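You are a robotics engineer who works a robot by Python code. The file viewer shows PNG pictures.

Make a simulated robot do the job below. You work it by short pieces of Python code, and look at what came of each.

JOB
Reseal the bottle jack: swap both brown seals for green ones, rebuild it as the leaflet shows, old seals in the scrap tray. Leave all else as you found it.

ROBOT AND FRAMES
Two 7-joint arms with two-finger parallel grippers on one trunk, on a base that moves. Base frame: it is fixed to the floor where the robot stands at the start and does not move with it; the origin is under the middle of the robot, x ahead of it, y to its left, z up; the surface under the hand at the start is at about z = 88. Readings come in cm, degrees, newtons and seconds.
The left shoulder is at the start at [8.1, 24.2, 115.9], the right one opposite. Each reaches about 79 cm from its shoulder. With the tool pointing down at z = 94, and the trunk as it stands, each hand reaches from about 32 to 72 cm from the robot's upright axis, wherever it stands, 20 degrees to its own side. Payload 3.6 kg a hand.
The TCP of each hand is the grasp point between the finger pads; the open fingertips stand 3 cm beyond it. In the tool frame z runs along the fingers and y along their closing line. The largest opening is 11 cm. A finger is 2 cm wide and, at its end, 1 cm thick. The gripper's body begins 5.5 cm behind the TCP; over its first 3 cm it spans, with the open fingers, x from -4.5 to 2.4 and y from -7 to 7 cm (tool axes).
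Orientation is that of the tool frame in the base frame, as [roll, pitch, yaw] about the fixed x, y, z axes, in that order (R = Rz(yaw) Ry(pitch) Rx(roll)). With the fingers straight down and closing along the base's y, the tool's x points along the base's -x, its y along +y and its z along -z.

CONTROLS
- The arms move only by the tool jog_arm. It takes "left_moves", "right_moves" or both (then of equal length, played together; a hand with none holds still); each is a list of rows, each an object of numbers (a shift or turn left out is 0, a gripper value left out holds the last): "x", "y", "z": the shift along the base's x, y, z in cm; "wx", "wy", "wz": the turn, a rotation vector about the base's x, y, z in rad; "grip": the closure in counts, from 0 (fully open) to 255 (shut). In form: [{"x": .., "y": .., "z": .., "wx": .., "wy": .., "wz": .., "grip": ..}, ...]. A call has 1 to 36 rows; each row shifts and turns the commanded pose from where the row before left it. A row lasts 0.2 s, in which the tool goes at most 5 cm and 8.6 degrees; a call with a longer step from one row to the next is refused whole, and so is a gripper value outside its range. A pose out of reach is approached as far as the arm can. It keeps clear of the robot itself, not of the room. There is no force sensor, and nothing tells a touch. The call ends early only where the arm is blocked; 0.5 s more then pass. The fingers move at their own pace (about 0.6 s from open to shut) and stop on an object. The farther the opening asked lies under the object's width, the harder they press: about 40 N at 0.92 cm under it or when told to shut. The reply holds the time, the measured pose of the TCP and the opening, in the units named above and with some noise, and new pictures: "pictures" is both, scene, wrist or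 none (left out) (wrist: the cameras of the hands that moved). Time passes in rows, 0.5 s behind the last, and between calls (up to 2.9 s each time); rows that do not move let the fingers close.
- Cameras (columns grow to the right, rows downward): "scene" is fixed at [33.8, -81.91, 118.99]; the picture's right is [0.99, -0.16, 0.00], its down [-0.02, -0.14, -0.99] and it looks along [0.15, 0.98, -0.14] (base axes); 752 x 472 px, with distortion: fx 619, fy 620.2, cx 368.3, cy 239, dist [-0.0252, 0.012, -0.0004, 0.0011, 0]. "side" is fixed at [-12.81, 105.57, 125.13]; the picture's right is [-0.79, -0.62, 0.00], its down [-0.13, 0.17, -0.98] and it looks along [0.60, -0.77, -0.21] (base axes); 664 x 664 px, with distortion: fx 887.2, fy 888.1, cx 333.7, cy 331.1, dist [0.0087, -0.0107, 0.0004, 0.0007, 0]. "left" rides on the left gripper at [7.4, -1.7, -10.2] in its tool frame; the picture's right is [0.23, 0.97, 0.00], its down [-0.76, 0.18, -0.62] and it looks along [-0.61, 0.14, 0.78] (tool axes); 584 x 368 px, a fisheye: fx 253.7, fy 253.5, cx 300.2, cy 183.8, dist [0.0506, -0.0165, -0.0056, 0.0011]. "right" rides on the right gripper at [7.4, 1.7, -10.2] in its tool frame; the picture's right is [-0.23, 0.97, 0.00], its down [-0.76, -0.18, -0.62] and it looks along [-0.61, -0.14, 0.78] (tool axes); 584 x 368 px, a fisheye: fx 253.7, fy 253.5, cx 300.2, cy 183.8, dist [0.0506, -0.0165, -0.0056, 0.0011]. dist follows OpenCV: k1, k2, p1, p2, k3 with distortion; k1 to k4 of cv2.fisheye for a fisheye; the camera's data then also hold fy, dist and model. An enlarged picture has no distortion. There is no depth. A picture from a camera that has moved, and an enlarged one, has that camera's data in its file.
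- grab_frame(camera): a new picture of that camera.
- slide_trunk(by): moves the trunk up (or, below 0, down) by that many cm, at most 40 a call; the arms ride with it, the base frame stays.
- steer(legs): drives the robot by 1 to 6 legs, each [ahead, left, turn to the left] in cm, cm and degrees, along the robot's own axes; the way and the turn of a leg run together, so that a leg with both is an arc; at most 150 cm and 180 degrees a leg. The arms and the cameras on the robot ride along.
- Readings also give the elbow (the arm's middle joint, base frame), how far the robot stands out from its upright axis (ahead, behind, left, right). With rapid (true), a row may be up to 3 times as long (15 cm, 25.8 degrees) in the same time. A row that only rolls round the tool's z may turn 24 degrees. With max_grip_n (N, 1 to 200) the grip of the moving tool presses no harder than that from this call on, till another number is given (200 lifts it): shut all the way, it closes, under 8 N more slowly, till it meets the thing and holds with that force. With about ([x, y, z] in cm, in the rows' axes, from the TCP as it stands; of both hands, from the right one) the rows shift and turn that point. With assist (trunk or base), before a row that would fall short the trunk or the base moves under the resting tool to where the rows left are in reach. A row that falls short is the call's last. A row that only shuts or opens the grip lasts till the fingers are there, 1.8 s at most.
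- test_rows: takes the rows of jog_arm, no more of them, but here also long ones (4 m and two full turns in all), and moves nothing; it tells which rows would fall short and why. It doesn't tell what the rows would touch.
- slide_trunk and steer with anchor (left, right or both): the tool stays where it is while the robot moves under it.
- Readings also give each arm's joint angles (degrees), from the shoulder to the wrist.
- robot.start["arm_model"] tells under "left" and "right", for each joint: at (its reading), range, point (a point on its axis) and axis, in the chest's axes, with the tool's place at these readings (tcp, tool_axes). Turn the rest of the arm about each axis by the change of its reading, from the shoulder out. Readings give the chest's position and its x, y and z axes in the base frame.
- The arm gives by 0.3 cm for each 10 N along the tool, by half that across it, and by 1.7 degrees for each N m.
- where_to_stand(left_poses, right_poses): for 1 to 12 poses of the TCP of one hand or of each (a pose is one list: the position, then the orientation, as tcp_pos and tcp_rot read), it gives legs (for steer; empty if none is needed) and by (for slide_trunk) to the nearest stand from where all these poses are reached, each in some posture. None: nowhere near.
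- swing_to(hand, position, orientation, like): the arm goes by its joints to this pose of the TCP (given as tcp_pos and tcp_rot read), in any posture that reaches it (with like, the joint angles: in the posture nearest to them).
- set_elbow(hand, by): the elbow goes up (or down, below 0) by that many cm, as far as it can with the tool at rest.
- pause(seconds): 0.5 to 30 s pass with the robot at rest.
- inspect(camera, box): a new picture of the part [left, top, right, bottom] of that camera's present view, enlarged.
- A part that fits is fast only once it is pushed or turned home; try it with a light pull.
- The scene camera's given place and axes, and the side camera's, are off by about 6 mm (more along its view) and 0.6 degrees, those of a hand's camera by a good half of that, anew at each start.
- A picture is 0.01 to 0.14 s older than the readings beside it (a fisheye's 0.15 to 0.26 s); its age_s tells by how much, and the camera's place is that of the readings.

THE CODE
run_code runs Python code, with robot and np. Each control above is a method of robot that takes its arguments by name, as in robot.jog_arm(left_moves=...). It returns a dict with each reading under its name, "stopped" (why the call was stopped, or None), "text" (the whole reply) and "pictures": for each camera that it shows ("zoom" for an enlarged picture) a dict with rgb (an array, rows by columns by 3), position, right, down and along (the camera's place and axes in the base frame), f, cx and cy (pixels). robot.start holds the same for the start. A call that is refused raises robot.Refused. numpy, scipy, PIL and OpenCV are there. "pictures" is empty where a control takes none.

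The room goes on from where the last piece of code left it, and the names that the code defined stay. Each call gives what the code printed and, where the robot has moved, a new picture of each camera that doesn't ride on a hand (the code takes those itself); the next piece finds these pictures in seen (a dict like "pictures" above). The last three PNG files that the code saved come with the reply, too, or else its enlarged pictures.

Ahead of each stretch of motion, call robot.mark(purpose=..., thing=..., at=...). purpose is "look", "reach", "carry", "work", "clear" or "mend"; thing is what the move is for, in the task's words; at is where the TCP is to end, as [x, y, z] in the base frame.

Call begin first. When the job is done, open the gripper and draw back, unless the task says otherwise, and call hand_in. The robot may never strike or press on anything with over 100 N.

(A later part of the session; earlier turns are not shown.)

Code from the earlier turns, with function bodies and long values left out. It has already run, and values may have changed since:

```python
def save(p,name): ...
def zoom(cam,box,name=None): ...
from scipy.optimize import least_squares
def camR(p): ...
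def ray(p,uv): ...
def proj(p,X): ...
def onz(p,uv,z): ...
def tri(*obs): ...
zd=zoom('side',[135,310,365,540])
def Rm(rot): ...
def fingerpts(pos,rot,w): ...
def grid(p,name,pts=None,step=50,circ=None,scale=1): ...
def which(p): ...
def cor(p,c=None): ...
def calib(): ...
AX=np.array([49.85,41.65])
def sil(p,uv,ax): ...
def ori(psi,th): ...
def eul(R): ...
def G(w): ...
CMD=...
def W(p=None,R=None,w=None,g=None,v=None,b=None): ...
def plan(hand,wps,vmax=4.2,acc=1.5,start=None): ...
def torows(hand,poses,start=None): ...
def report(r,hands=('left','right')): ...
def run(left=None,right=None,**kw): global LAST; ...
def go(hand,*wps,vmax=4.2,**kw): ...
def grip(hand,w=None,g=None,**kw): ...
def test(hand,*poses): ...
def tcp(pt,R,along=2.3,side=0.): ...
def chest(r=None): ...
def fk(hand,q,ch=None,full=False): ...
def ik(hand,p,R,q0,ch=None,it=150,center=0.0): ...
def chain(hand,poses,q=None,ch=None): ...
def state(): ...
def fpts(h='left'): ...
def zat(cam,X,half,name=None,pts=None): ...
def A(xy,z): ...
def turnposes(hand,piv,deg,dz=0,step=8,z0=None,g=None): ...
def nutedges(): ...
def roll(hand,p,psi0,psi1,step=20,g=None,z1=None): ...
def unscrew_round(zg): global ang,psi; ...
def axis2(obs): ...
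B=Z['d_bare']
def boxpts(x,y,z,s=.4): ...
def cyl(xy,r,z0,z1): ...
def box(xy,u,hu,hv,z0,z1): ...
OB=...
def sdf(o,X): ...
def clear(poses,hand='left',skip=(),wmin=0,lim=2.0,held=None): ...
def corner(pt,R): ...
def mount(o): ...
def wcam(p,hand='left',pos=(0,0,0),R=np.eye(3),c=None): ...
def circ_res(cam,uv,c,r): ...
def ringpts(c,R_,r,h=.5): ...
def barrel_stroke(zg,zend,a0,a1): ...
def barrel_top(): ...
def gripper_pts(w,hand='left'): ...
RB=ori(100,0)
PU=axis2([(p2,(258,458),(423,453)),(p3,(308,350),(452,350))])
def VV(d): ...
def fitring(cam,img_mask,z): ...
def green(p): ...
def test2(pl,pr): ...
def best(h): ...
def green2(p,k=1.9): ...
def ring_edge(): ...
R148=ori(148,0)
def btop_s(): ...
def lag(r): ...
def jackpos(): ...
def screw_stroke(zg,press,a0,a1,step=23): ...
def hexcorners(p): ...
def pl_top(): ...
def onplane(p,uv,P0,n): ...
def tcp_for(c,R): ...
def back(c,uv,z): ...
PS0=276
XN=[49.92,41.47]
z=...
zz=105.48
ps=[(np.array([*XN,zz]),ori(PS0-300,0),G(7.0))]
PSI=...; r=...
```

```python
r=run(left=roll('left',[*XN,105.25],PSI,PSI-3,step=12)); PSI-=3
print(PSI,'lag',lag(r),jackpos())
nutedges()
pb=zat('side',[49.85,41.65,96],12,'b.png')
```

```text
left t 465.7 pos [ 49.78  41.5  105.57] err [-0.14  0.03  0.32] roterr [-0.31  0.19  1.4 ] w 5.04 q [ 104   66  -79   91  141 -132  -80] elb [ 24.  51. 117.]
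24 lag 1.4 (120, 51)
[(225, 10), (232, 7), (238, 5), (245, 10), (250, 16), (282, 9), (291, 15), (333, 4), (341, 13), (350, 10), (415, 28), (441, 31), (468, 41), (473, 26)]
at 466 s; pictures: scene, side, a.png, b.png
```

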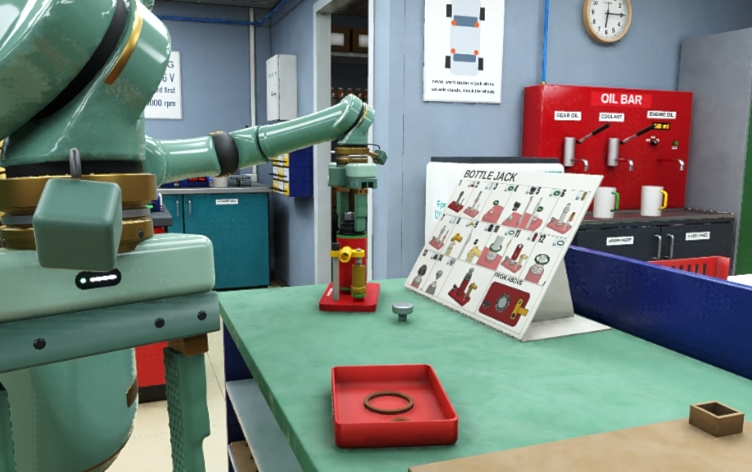

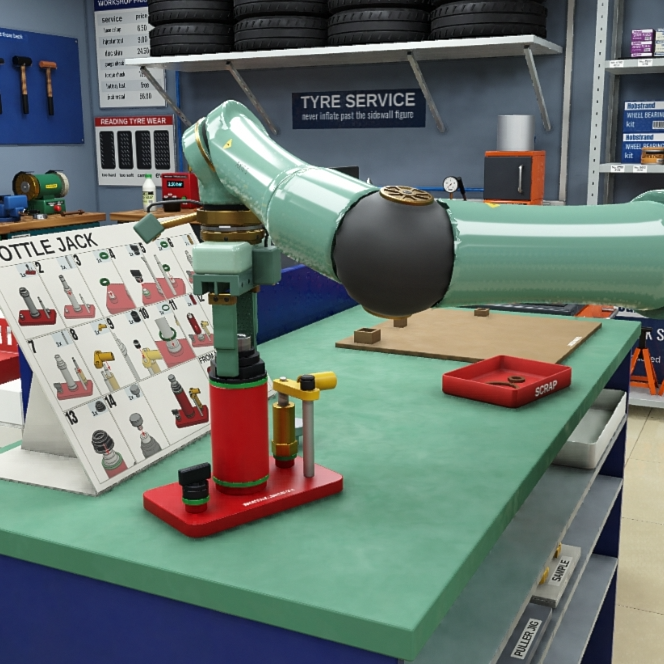

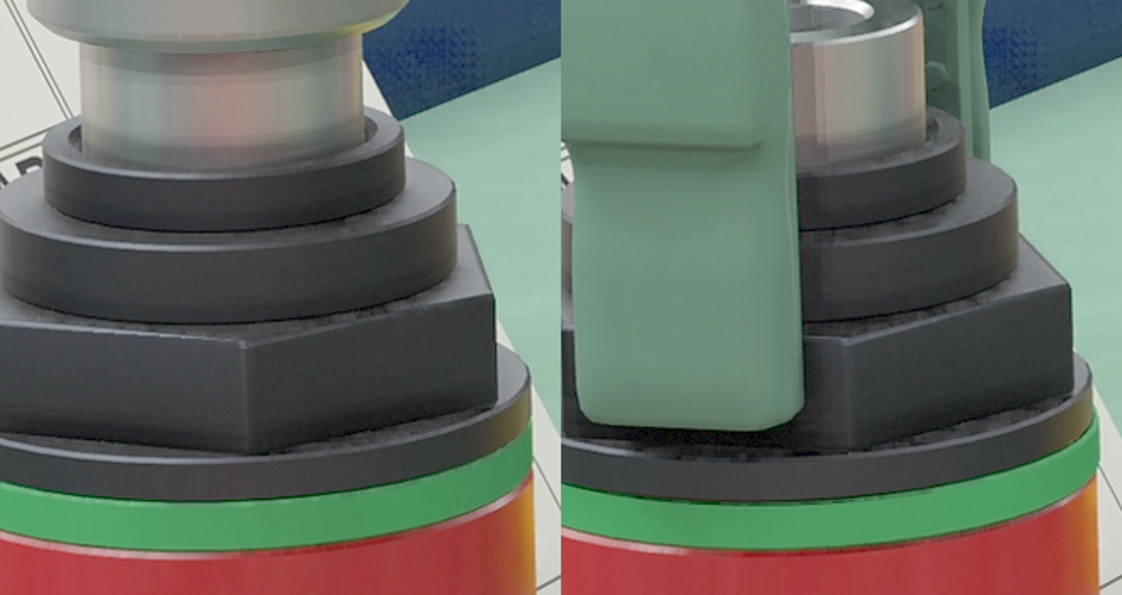

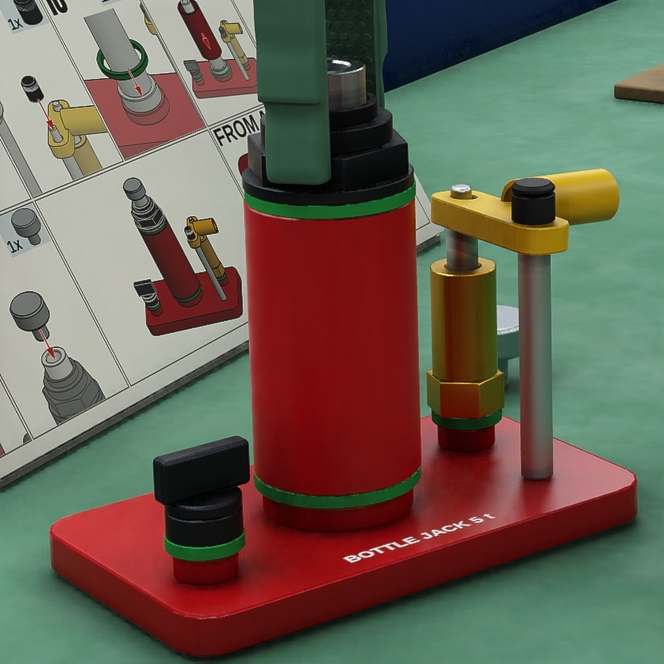

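```python
for st in [5,4,4,4,4,4]:
    r=run(left=roll('left',[*XN,105.25],PSI,PSI-st,step=12)); PSI-=st
    L=lag(r); j=jackpos(); print(PSI,'lag',L,j,r['left_grip_width'])
    if abs(L)>1.9 or abs(j[0]-120)>1 or abs(j[1]-51)>1 or r['left_grip_width']>5.2: break
nutedges()
pb=zat('side',[49.85,41.65,96],12,'b.png')
```

```text
left t 466.3 pos [ 49.8   41.51 105.57] err [-0.12  0.04  0.32] roterr [-0.26  0.12  1.8 ] w 5.05 q [ 103   66  -78   91  141 -132  -84] elb [ 24.  51. 117.]
19 lag 1.8 (120, 51) 5.05
left t 466.9 pos [ 49.82  41.52 105.57] err [-0.1   0.05  0.32] roterr [-0.28  0.23  2.2 ] w 5.05 q [ 102   66  -77   91  141 -133  -88] elb [ 24.  51. 117.]
15 lag 2.2 (120, 51) 5.05
[(225, 11), (232, 8), (239, 6), (245, 9), (250, 14), (282, 7), (289, 16), (333, 6), (340, 19), (347, 12), (409, 8), (415, 24), (442, 34), (468, 40), (473, 24)]
at 467 s; pictures: scene, side, a.png, b.png
```

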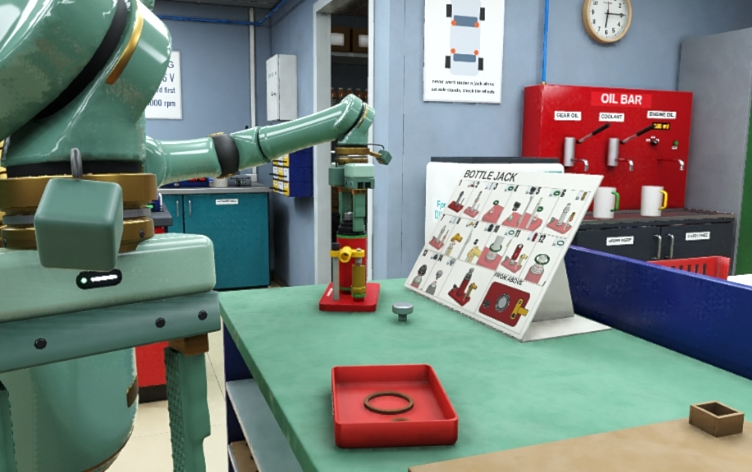

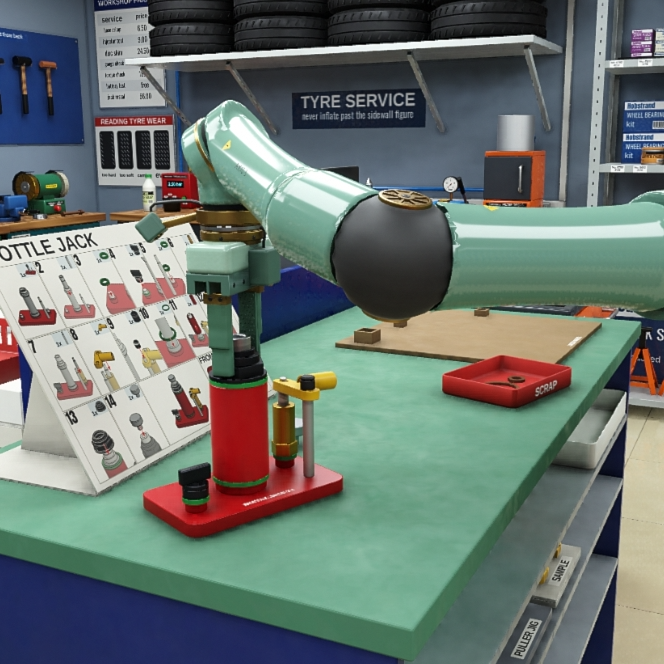

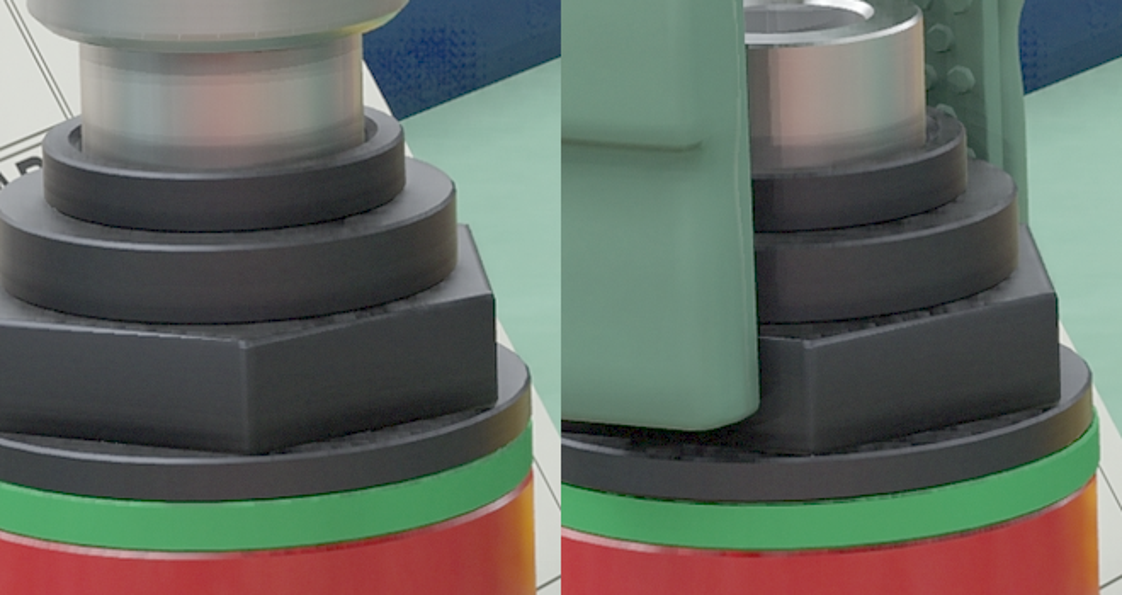

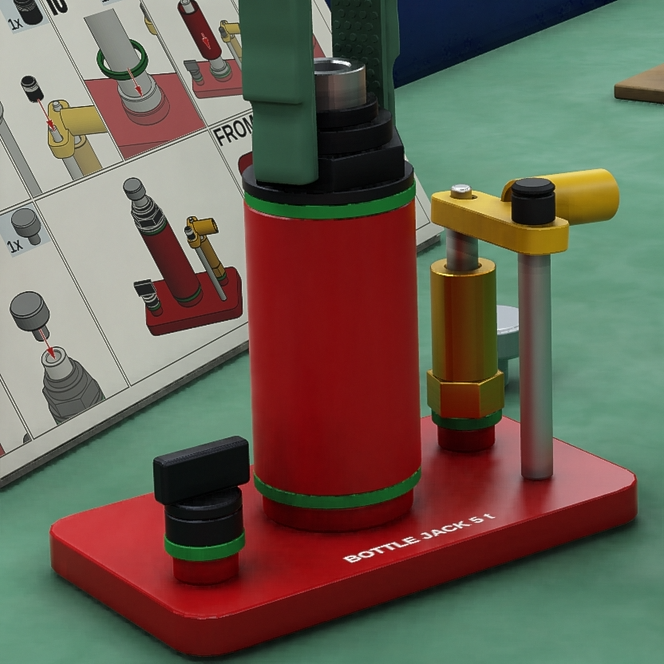

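```python
r=run(left=roll('left',[*XN,105.25],PSI,PSI-3,step=12)); PSI-=3
print(PSI,'lag',lag(r),jackpos(),r['left_grip_width'])
nutedges()
pb=zat('side',[49.85,41.65,96],12,'b.png')
```

```text
left t 467.5 pos [ 49.87  41.76 105.44] err [-0.05  0.29  0.19] roterr [-0.34  0.13  2.6 ] w 5.1 q [ 102   65  -76   91  141 -133  -90] elb [ 24.  51. 117.]
12 lag 2.6 (120, 51) 5.1
[(225, 10), (232, 7), (239, 7), (245, 10), (250, 14), (282, 9), (289, 17), (333, 6), (340, 20), (347, 13), (409, 7), (415, 26), (442, 33), (468, 41), (473, 22)]
at 467 s; pictures: scene, side, a.png, b.png
```

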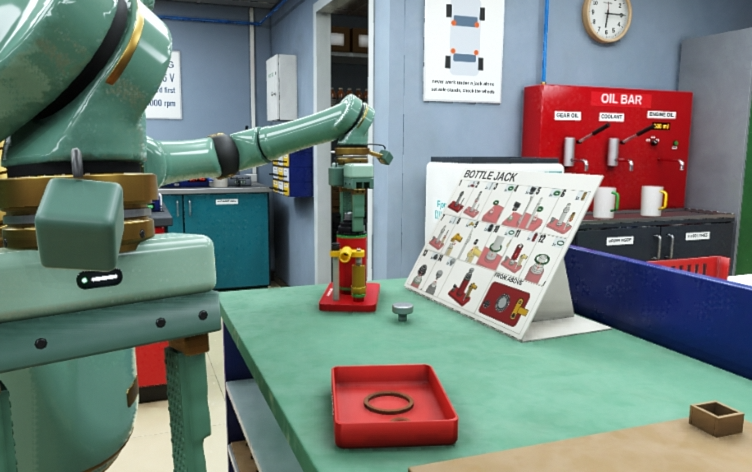

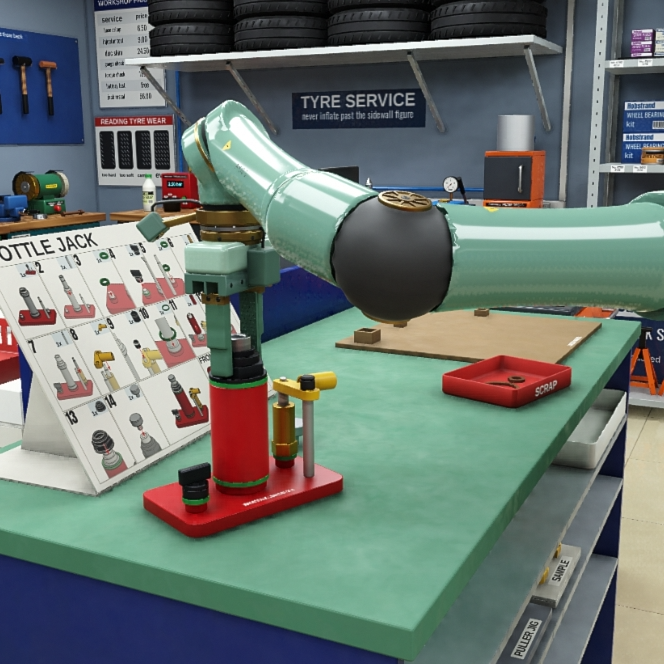

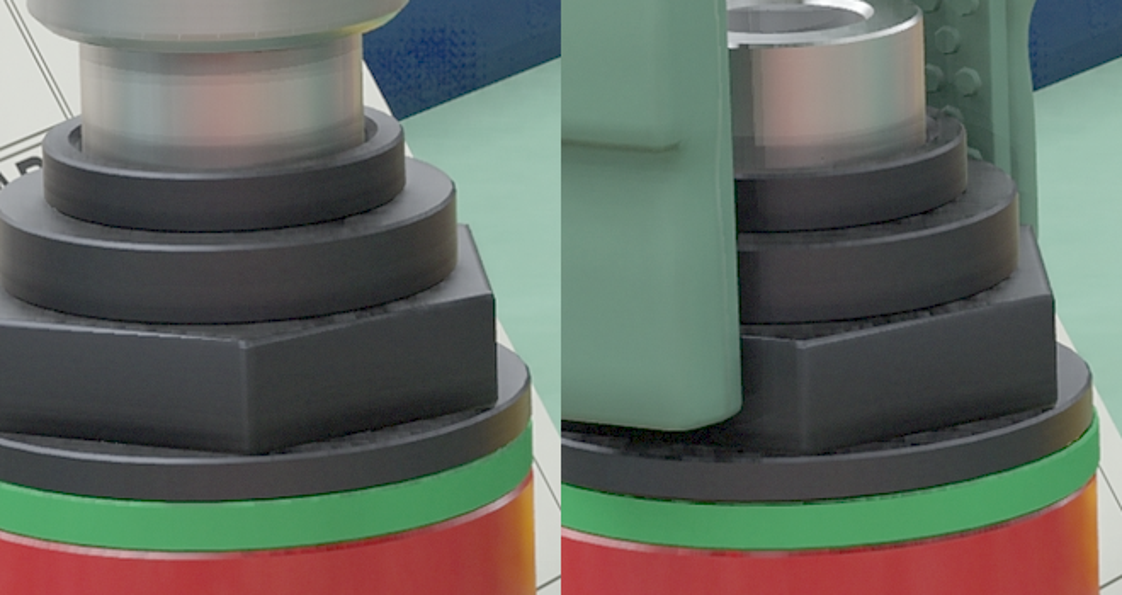

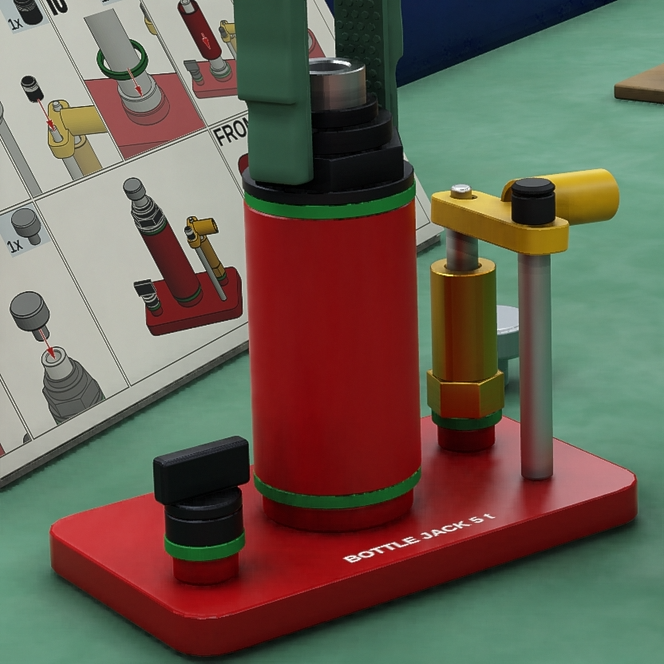

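```python
L=[]
for k,v in list(globals().items()):
    if isinstance(v,dict) and 'rgb' in v and 'position' in v:
        L.append((k,np.round(v['position'],0).tolist(),round(v['f']),round(v['cx']),round(v['cy'])))
for x in L: print(x)
from PIL import Image
s0=robot.start['pictures']['side']['rgb']; s1=robot.grab_frame(camera='side')['pictures']['side']['rgb']
box=(255,365,345,490)
im=np.concatenate([np.asarray(Image.fromarray(s).crop(box).resize((540,750),Image.LANCZOS)) for s in (s0,s1)],1)
Image.fromarray(im).save('a.png')
```

```text
('p', [-13.0, 106.0, 125.0], 6269, 521, -3)
('S0', [34.0, -82.0, 119.0], 619, 368, 239)
('D0', [-13.0, 106.0, 125.0], 887, 334, 331)
('L0', [29.0, 37.0, 118.0], 254, 300, 184)
('R0', [45.0, -34.0, 124.0], 254, 300, 184)
('zs', [34.0, -82.0, 119.0], 2336, 426, 166)
('zd', [-13.0, 106.0, 125.0], 2560, 574, 61)
('zl', [29.0, 37.0, 118.0], 646, 339, 332)
('zr', [45.0, -34.0, 124.0], 535, 279, 277)
('zs2', [34.0, -82.0, 119.0], 3506, -1446, -858)
('T', [-13.0, 105.0, 125.0], 5354, 988, -625)
('c', [30.0, 25.0, 105.0], 823, 292, 492)
('p1', [34.0, -82.0, 119.0], 6285, 714, 185)
('p2', [-13.0, 106.0, 125.0], 6269, 521, -3)
('p3', [43.0, 39.0, 102.0], 877, 292, 306)
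('p4', [-13.0, 106.0, 125.0], 5904, -840, 439)
('c1', [34.0, -82.0, 119.0], 7277, 2124, -423)
('c2', [-13.0, 106.0, 125.0], 5899, -241, -1569)
('c3', [34.0, -82.0, 119.0], 9598, -193, -925)
('n1', [-13.0, 106.0, 125.0], 5358, 916, 127)
('p0', [-13.0, 106.0, 125.0], 6269, 521, -3)
('B', [-13.0, 106.0, 125.0], 3105, 665, 60)
('REF_big', [43.0, 44.0, 106.0], 589, 292, 360)
('REF_big2', [44.0, -8.0, 104.0], 589, 292, 360)
('pa', [34.0, -82.0, 119.0], 8356, 616, 472)
('cam', [65.0, -58.0, 107.0], 589, 292, 360)
('camL', [47.0, 9.0, 106.0], 877, 292, 306)
('camR_', [72.0, -31.0, 107.0], 589, 292, 360)
('REFs', [47.0, 10.0, 106.0], 877, 292, 306)
('Y', [34.0, -82.0, 119.0], 6202, 595, 106)
('pb', [-13.0, 106.0, 125.0], 2606, 610, 51)
('pw', [60.0, 18.0, 112.0], 254, 300, 184)
('pz', [52.0, 34.0, 119.0], 845, 293, 420)
('pz2', [45.0, 9.0, 106.0], 866, 324, 326)
('pc', [-13.0, 106.0, 125.0], 6846, 1078, 55)
at 467 s; pictures: a.png
```

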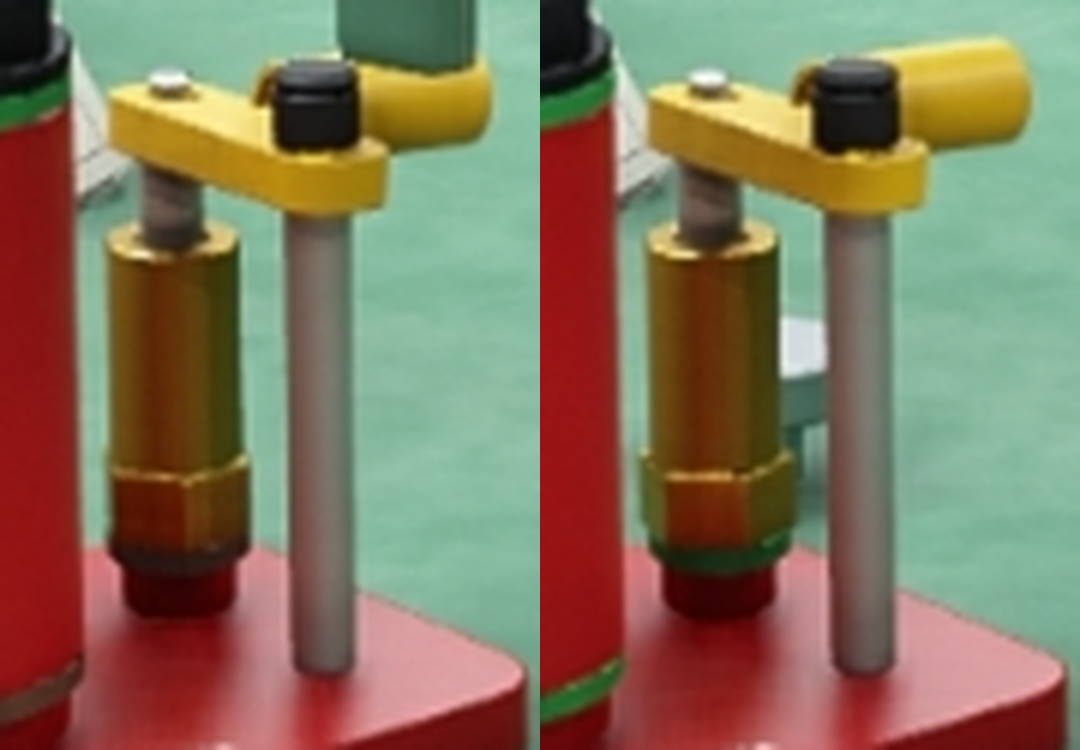

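```python
import types
out=[]
for k,v in list(globals().items()):
    if k.startswith('_') or isinstance(v,(types.ModuleType,type)): continue
    if callable(v): out.append(k+'()'); continue
    if isinstance(v,(int,float,np.floating)): out.append(f'{k}={v:.2f}')
    elif isinstance(v,(list,tuple)) and len(repr(v))<200: out.append(f'{k}={v}')
    elif isinstance(v,np.ndarray) and v.size<=4: out.append(f'{k}={v}')
    else: out.append(k)
print('; '.join(out))
```

```text
robot; seen; save(); r; zoom(); p; least_squares(); camR(); ray(); proj(); onz(); tri(); S0; D0; L0; R0; zs; zd; zl; zr; zs2; z=105.35; Z; k; Rm(); fingerpts(); grid(); st=4.00; fl; fr; CAL; which(); cor(); known; free; calib(); P=[48.32  4.79 92.45]; AX=[49.85 41.65]; PU=[50.24 34.16]; PO=[45.94 35.1 ]; sil(); T; n; a=36.00; b=(419, 538); ori(); eul(); G(); CMD; LAST; W(); plan(); torows(); report(); run(); go(); grip(); test(); tcp(); c; R; AM; chest(); fk(); ik(); chain(); q=[50.24 33.21 95.67]; th=35.00; RV; state(); fpts(); zat(); p1; p2; p3; WOBS; OFF=[-0.03  0.08]; A(); p4; PARK; sp=[57.   25.02]; c1; c2; c3; REC; turnposes(); PIV=[49.87 41.76]; CMD0=[ 49.85  41.65 106.2 ]; first=[(array([ 50.04,  41.72, 105.7 ]), array([[-1.  ,  0.04,  0.  ],
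       [ 0.04,  1.  ,  0.  ],
       [ 0.  ,  0.  , -1.  ]]), 255)]; sv; tp; ang=2002.00; d; n1; a_; b_; im; name; x=('pc', [-13.0, 106.0, 125.0], 6846, 1078, 55); col; g; find_peaks(); pk; nutedges(); roll(); psi=279.70; P0=[47.88 41.66 92.85]; seq; unscrew_round(); free_=0.00; RN; wp; axis2(); nx=[37.39 23.89]; p0; VA=[49.16 48.82]; c4; B; boxpts(); gripper_pts(); UJ=[ 0.98 -0.21]; VJ=[0.21 0.98]; cyl(); box=(255, 365, 345, 490); YC=[48.09 34.63]; OB; sdf(); clear(); corner(); ps_=145.00; RL; R1; s0; ps=[(array([ 49.92,  41.47, 105.48]), array([[ 0.91, -0.41,  0.  ],
       [-0.41, -0.91, -0.  ],
       [ 0.  ,  0.  , -1.  ]]), 93.0)]; R2; mount(); MNT; o; WC; wcam(); o0; o1; tf; wf=[(0, (287, 232), [np.float64(49.85), np.float64(41.65), 107.25]), (0, (196, 304), [np.float64(45.92), np.float64(35.11), 100.8]), (0, (296, 312), [np.float64(50.25), np.float64(34.17), 99.73])]; PO_; circ_res(); cf; res=[]; s; REF_big; tc=[ 47.05 -13.9 ]; tu=[ 1.   -0.07]; tv=[0.07 1.  ]; ringpts(); heldbig; RT; REF_big2; RC; PC=[46.  35.1]; RCP; RY; py=[46.53 20.06 91.59]; PN=[37.42 24.  ]; heldpl; top=[37.44 23.98]; bot=[37.48 23.89]; pa; mk=[array([ 43.85,  33.08, 103.35]), array([ 55.57,  30.53, 103.35]), array([ 44.87,  37.77, 103.35]), array([ 56.59,  35.22, 103.35])]; m; PB=[ 47.74  41.84 106.74]; PLO=36.00; PHI=150.00; bang=1554.30; barrel_stroke(); fr_=1.00; barrel_top(); t0=69.00; t1=50.00; RB; heldb; PU0=[50.25 34.17]; PO0=[45.92 35.11]; AX0=[49.85 41.65]; old; RS; VV(); pre=[49.8  32.38 95.27]; SG=[ 69.25 -58.38]; LG=[ 75.99 -29.8 ]; RG; RT2; helds; wl; pl; wr; pr; wR=4.47; cand=[array([1.  , 2.33, 3.  ]), array([ 1.  , -2.33,  3.  ]), array([-1.  ,  2.33,  3.  ]), array([-1.  , -2.33,  3.  ])]; X=[-1.   -2.33  3.  ]; tfr; fitring(); green(); pR=[ 66.93 -57.39  94.56]; cam; RW;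 RH; RG2; r1; sm=[48.8   9.41]; r2; test2(); best(); camL; camR_; green2(); fs=(array([48.8 ,  9.41,  1.35]), np.float64(0.004957708651376458)); fl_=(array([ 75.99, -29.8 ,   3.04]), np.float64(0.007158252390041309)); dl=[ 0.   -0.01 -0.05]; dr=[-0.04  0.01 -0.06]; ql=[48.65  8.53 91.02]; qr=[ 74.53 -29.67  91.73]; REFs; RH2; RS2; RR; ring_edge(); e1=496.80; bx=[53.32 18.83]; qb=[53.34 18.87 94.9 ]; R148; sang=1480.00; btop_s(); screw_stroke(); zg=97.90; lag(); jackpos(); hexcorners(); px_=[37.3  24.02]; qp=[37.24 24.05 96.15]; PP=[50.2  34.15]; pl_top(); h1=(array([44.51, 20.27, 88.93]), [0.03, 0.03]); h2=(array([48.84, 19.28, 88.91]), [0.02, 0.02]); yc=[46.68 19.78 88.92]; onplane(); n3=[0.21 0.98 0.  ]; Y; yc0=[48.07 34.64 99.36]; L; u3=[ 0.98 -0.21  0.  ]; RYp; qy=[46.78 19.91 91.2 ]; tgt=[48.05 34.49  0.  ]; cp_=(array([35.56, 35.88, 89.35]), [0.01, 0.01]); RCp; qc=[35.53 35.88 91.42]; f(); pb; Rg; PG=[48.65  4.89 90.42]; wps; pw; pz; i=2.00; Pgrab=[37.34 23.85 91.85]; pz2; held; cen=[50.62  4.09 87.92]; pts; heldL; cenL=[-1.14  0.01  3.1 ]; tcp_for(); PA=[ 47.74  41.84 109.84]; PSEAT=[47.74 41.84 93.01]; off=[ 0.14 -0.18  0.  ]; heldR; XR=[49.89, 41.48]; pc; heldT; XT=[49.85, 41.57]; RN2; uv=[(318, 152), (426, 256), (386, 380), (262, 414), (155, 338), (172, 203)]; back(); Q; cc=[37.2  23.93]; heldN; PS0=276.00; XN=[49.92, 41.47]; zz=105.48; PSI=12.00; j=(120, 51); v=(120, 51); s1; out
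at 467 s; pictures: none, as the robot has not moved
```

```python
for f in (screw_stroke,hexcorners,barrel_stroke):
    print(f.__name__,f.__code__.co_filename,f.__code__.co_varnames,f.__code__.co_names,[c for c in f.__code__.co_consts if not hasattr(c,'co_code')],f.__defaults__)
print(lag.__code__.co_filename,jackpos.__code__.co_filename,pl_top.__code__.co_filename,btop_s.__code__.co_filename)
print(np.degrees(np.arctan2(RB[1,0],RB[0,0])),np.degrees(np.arctan2(R148[1,0],R148[0,0])))
now=zat('side',[*PU,92.3],3)
def crop_like(p,X,half,size=600):
    d=np.array(X)-np.array(p['position']); 
    u=p['cx']+p['f']*(d@np.array(p['right']))/(d@np.array(p['along'])); v=p['cy']+p['f']*(d@np.array(p['down']))/(d@np.array(p['along']))
    h=p['f']*half/np.linalg.norm(d)
    return np.asarray(Image.fromarray(p['rgb']).transform((size,size),Image.EXTENT,(u-h,v-h,u+h,v+h),Image.BICUBIC))
Image.fromarray(np.concatenate([crop_like(q_,[*PU,92.0],2.5) for q_ in (zd,B,now)],1)).save('a.png')
```

```text
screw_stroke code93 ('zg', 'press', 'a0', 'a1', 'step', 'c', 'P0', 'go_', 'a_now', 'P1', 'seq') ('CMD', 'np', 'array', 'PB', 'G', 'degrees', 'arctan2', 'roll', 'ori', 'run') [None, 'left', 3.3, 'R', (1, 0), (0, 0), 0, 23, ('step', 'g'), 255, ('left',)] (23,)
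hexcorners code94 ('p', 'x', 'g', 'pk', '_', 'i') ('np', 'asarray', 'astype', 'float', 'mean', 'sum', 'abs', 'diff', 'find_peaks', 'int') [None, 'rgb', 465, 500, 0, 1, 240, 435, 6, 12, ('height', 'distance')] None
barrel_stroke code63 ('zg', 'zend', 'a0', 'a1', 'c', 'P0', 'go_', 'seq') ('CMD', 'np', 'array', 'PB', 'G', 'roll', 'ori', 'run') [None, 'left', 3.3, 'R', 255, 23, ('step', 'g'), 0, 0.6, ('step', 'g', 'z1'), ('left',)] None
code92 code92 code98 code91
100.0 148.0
at 467 s; pictures: a.png
```

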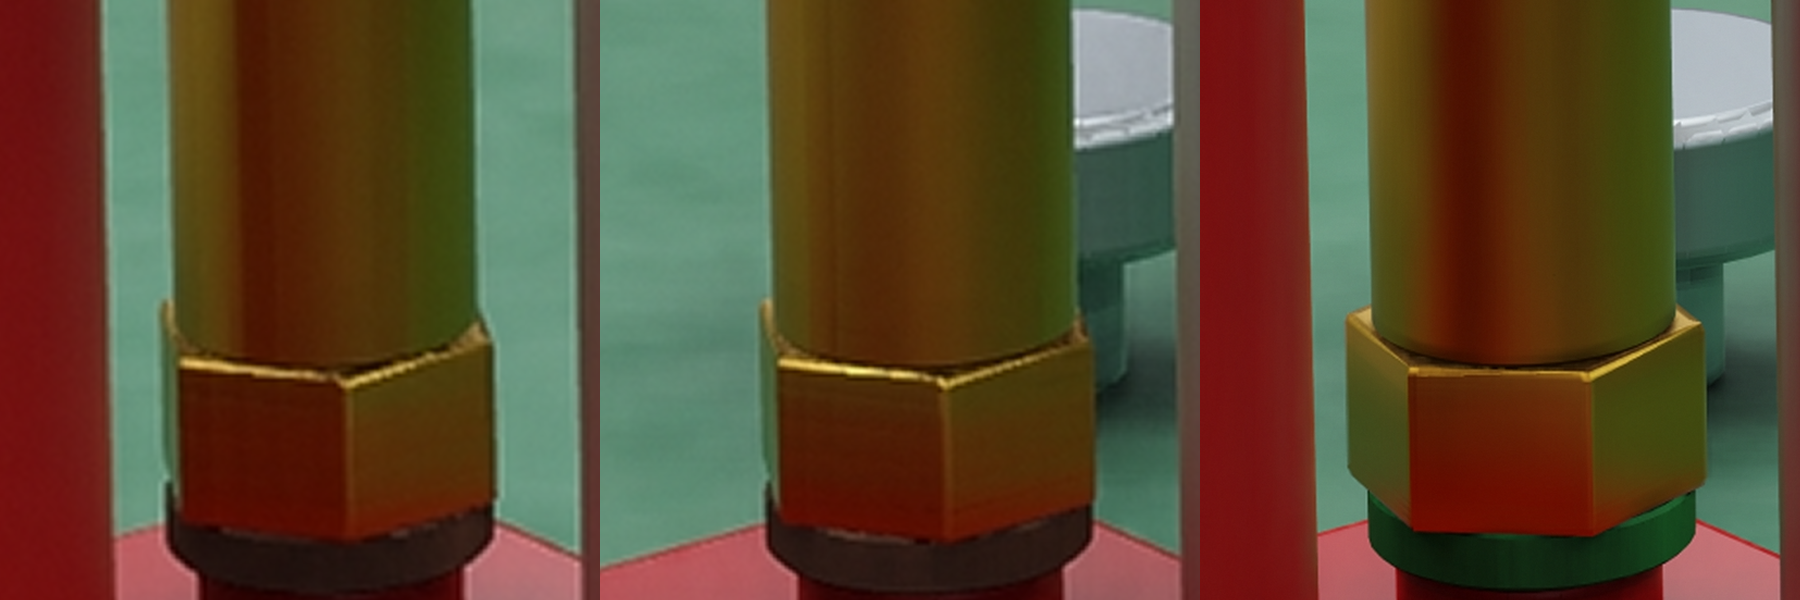

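```python
OB['nut']=[cyl(AX,3,101.5,103.2),cyl(AX,2.3,103.2,104.7)]
RS_=ori(15,0)
wps=[W([49.92,41.45,109.3],RS_,w=6.4),W([52.5,37.5,110.3],RS_,w=6),W([56,28.5,103.5],RS_,w=5.5),W([57.0,25.3,97.8],RS_),W([57.05,24.95,95.0],RS_)]
ps=plan('left',wps,start=dict(p=np.array([*XN,105.45]),R=RS_,g=G(6.4))); clear(ps,'left')
test('left',*[(p[0],p[1]) for p in ps])
robot.mark(purpose='clear',thing='nut',at=[49.92,41.45,109.3])
r=go('left',W([*XN,105.45],RS_,w=6.4))
robot.mark(purpose='reach',thing='saddle',at=[57.05,24.95,92.35])
r=go('left',*wps)
print(best('left'),jackpos())
pz=zoom('left',[230,60,370,200],'c.png')
pb=zat('side',[49.85,41.65,97],12,'b.png')
pa=zat('scene',[57.05,24.95,91],4,'a.png')
```

```text
clearance 10 rows [(0.23, ('finger', 'nut'), 0), (0.48, ('finger', 'column'), 1.5), (1.27, ('finger', 'saddle'), 9), (1.83, ('finger', 'res'), 0)]
every row is in reach
left t 468.5 pos [ 49.84  41.46 105.57] err [-0.08 -0.01  0.12] roterr [-0.34  0.12 -0.2 ] w 6.4 q [ 102   65  -76   91  141 -133  -90] elb [ 24.  52. 117.]
left t 471.5 pos [56.99 25.18 95.15] err [-0.06  0.23  0.15] roterr [-0.14 -0.25  0.3 ] w 5.49 q [  89   40  -76   83  121 -118  -83] elb [ 34.  42. 112.]
[57.02 25.06 95.08] (120, 51)
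at 472 s; pictures: scene, side, c.png, b.png, a.png
```

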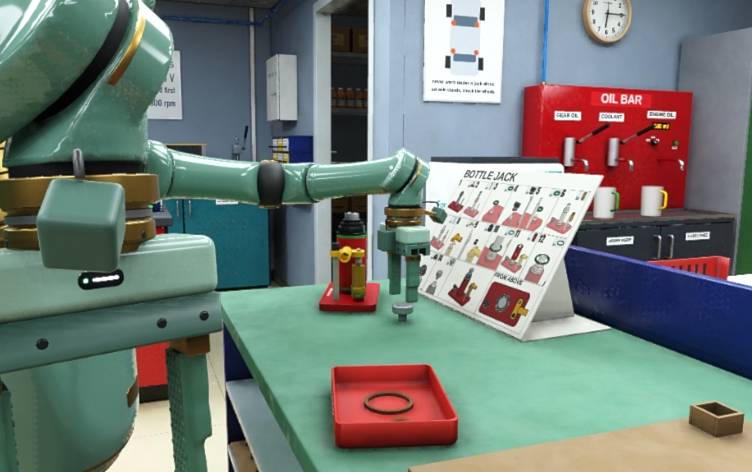

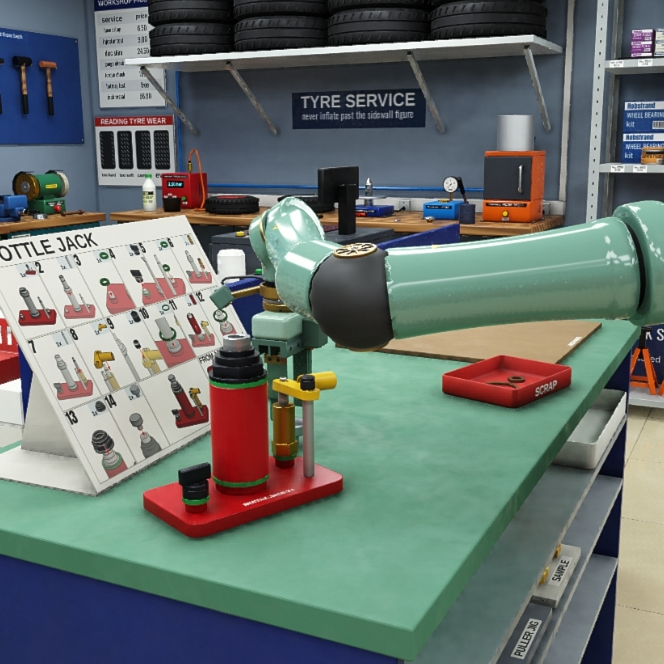

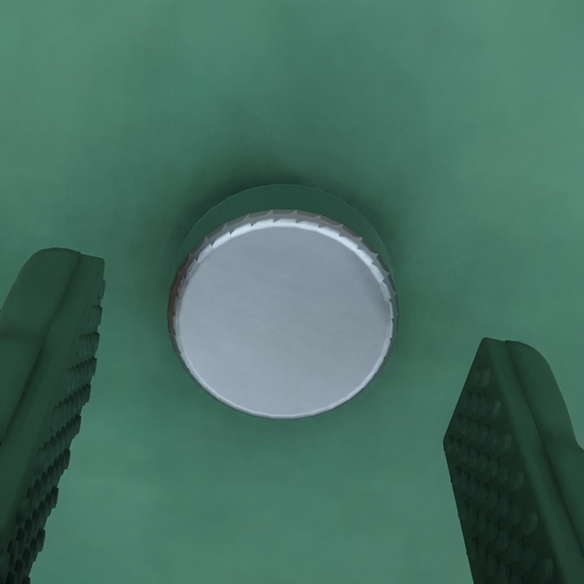

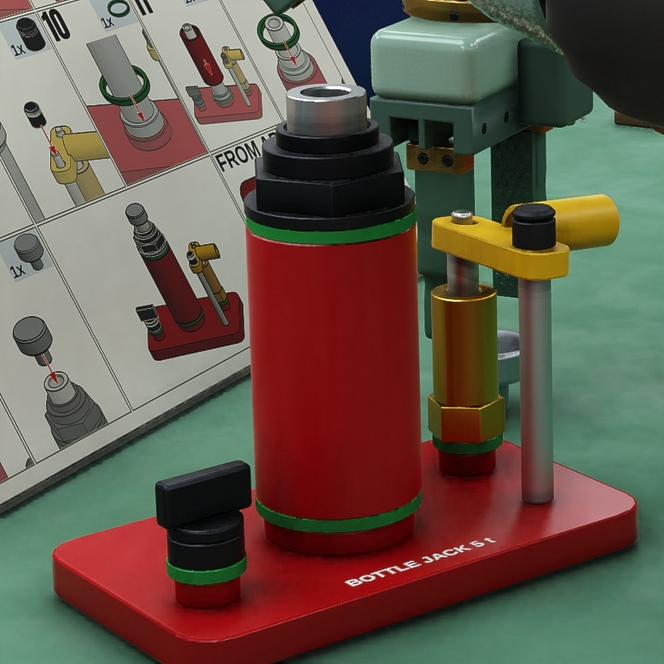

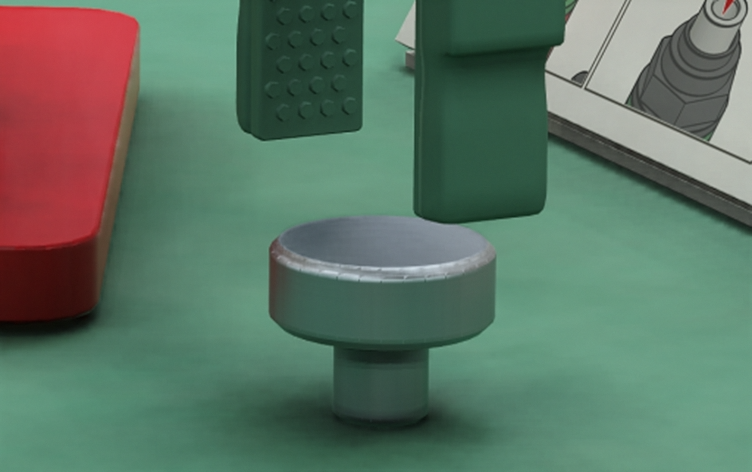

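```python
c=wcam(pz,'left',best('left'),RS_)
uv=[(177,322),(391,326),(285,226),(284,414),(208,254),(361,256),(209,388),(358,390)]
Q=np.array([back(c,u,90.9)[:2] for u in uv])
s=least_squares(lambda x:np.linalg.norm(Q-x[:2],axis=1)-x[2],[57,25,1.8]); print(s.x,s.fun)
print(best('left'),CMD['left']['p'])
```

```text
[56.93 25.06  1.72] [ 0.03  0.03 -0.02 -0.05 -0.   -0.01  0.01  0.01]
[57.02 25.06 95.08] [57.05 24.95 95.  ]
at 472 s; pictures: none, as the robot has not moved
```

```python
r=go('left',W([56.96,24.95,92.28],RS_,w=4.8,v=1.4))
r=grip('left',g=255)
Pgrab=best('left').copy(); print(Pgrab)
pa=zat('scene',[57.05,24.95,91],4,'a.png')
pts=np.array([np.array([56.95,25.05,87.92])+[rr*np.cos(a),rr*np.sin(a),h] for (rr,h) in ((.8,0),(1.9,1.6),(1.9,3)) for a in np.linspace(0,2*np.pi,16)])
heldS=(pts-Pgrab)@RS_
OB.pop('saddle',None)
wps=[W([56.9,25.2,97],RS_),W([55.5,30,107],RS_),W([51.8,38.5,112.2],RS_),W([50.0,41.3,112.0],RS_),W([49.9,41.5,110.7],RS_,v=1.0)]
ps=plan('left',wps); clear(ps,'left',held=heldS,skip=('table',),wmin=3.7)
test('left',*[(p[0],p[1]) for p in ps])
if 3.5<r['left_grip_width']<3.95:
    robot.mark(purpose='carry',thing='saddle',at=[49.9,41.5,108.7])
    r=go('left',*wps)
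    print(best('left'))
    pb=zat('side',[49.85,41.65,106.5],3.5,'b.png')
    pa=zat('scene',[49.85,41.65,106.5],3,'c.png')
```

```text
left t 472.5 pos [56.97 25.1  92.42] err [0.01 0.15 0.14] roterr [-0.14 -0.25  0.3 ] w 4.8 q [  87   40  -77   83  117 -114  -86] elb [ 34.  42. 110.]
left t 473.4 pos [56.95 25.09 92.43] err [-0.01  0.14  0.15] roterr [-0.17 -0.15 -0.  ] w 3.68 q [  87   40  -77   83  117 -114  -86] elb [ 34.  42. 110.]
[56.95 25.02 92.36]
clearance 11 rows [(0.46, ('held', 'column'), 10), (1.56, ('held', 'nut'), 10), (1.92, ('finger', 'column'), 10)]
every row is in reach
left t 475.9 pos [ 49.83  41.71 110.84] err [-0.07  0.21  0.14] roterr [-0.26 -0.17 -0.  ] w 3.68 q [ 116   64  -85   88  150 -140  -86] elb [ 24.  51. 120.]
[ 49.86  41.61 110.77]
at 476 s; pictures: scene, side, a.png, b.png, c.png
```

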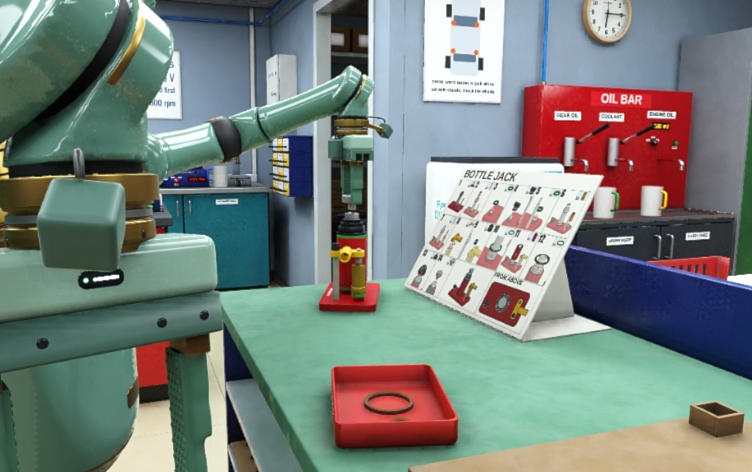

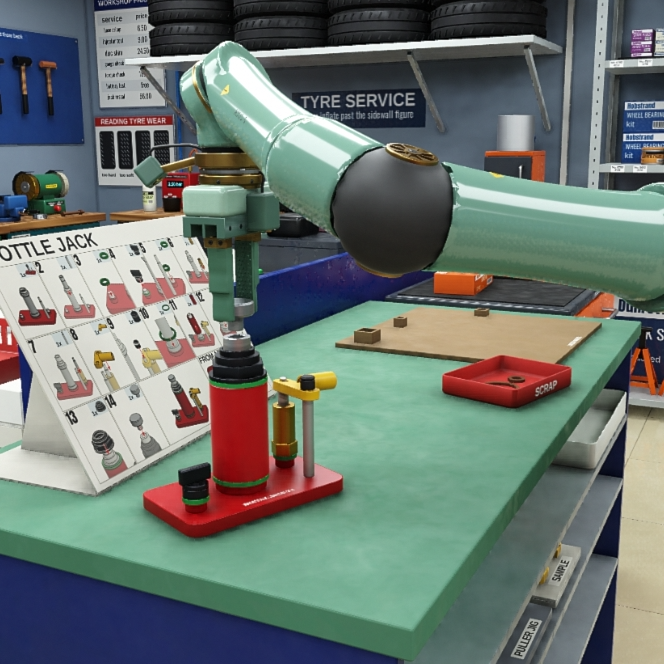

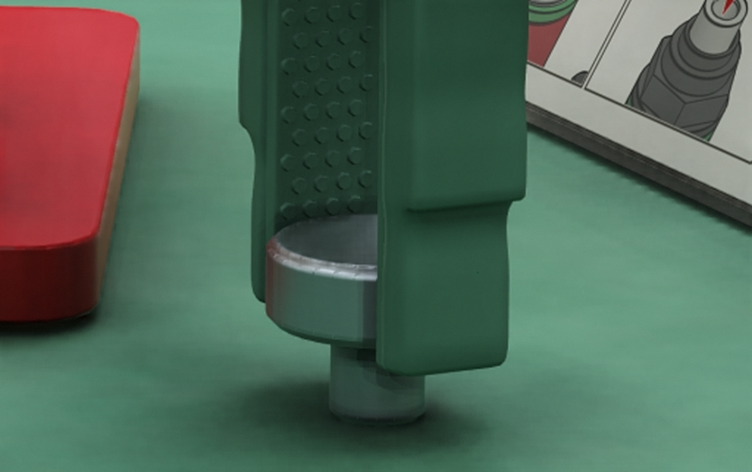

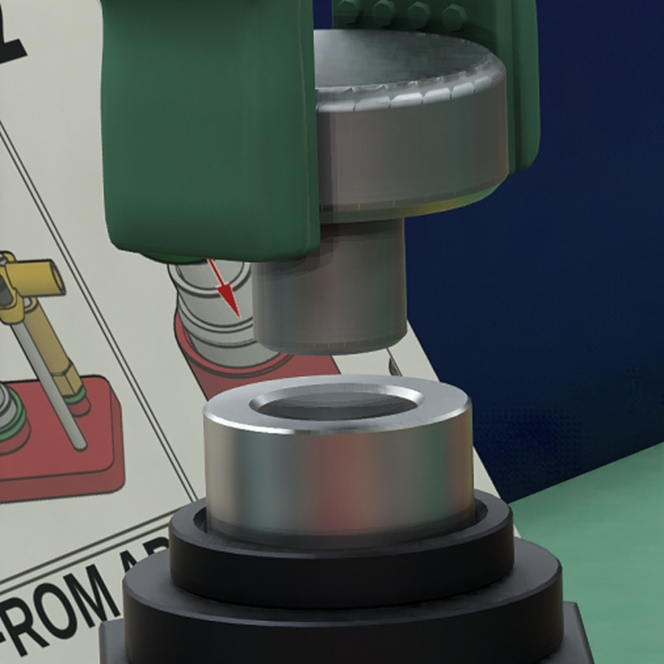

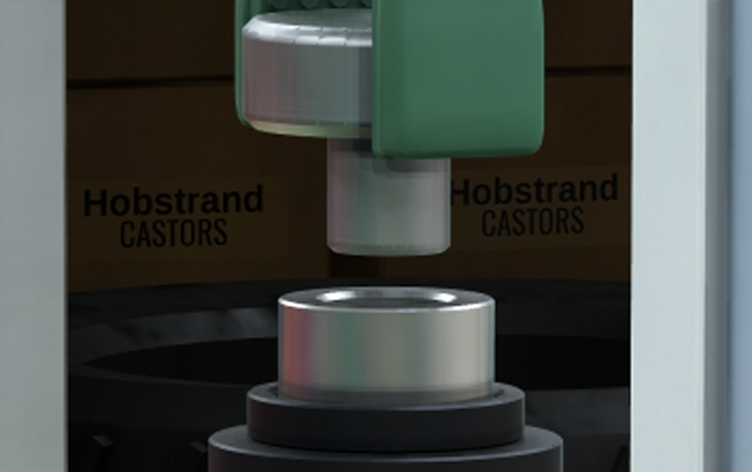

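```python
XS=[49.86,41.44]
robot.mark(purpose='work',thing='saddle',at=[*XS,108.7])
r=go('left',W([*XS,110.2],RS_,v=0.4),W([*XS,107.85],RS_,v=0.5))
print(best('left'),jackpos())
pb=zat('side',[49.85,41.65,106.5],3.5,'b.png')
pa=zat('scene',[49.85,41.65,106.5],3,'c.png')
nutedges()
```

```text
left t 477.6 pos [ 49.8   41.51 108.6 ] err [-0.06  0.07  0.75] roterr [ 0.01 -0.41 -0.1 ] w 3.68 q [ 111   65  -83   90  146 -136  -88] elb [ 23.  51. 119.]
[ 49.83  41.47 108.22] (120, 51)
[(225, 10), (231, 8), (239, 8), (245, 8), (250, 15), (282, 8), (289, 21), (333, 5), (340, 20), (347, 14), (409, 10), (415, 29), (442, 40), (468, 42), (473, 25)]
at 478 s; pictures: scene, side, b.png, c.png, a.png
```

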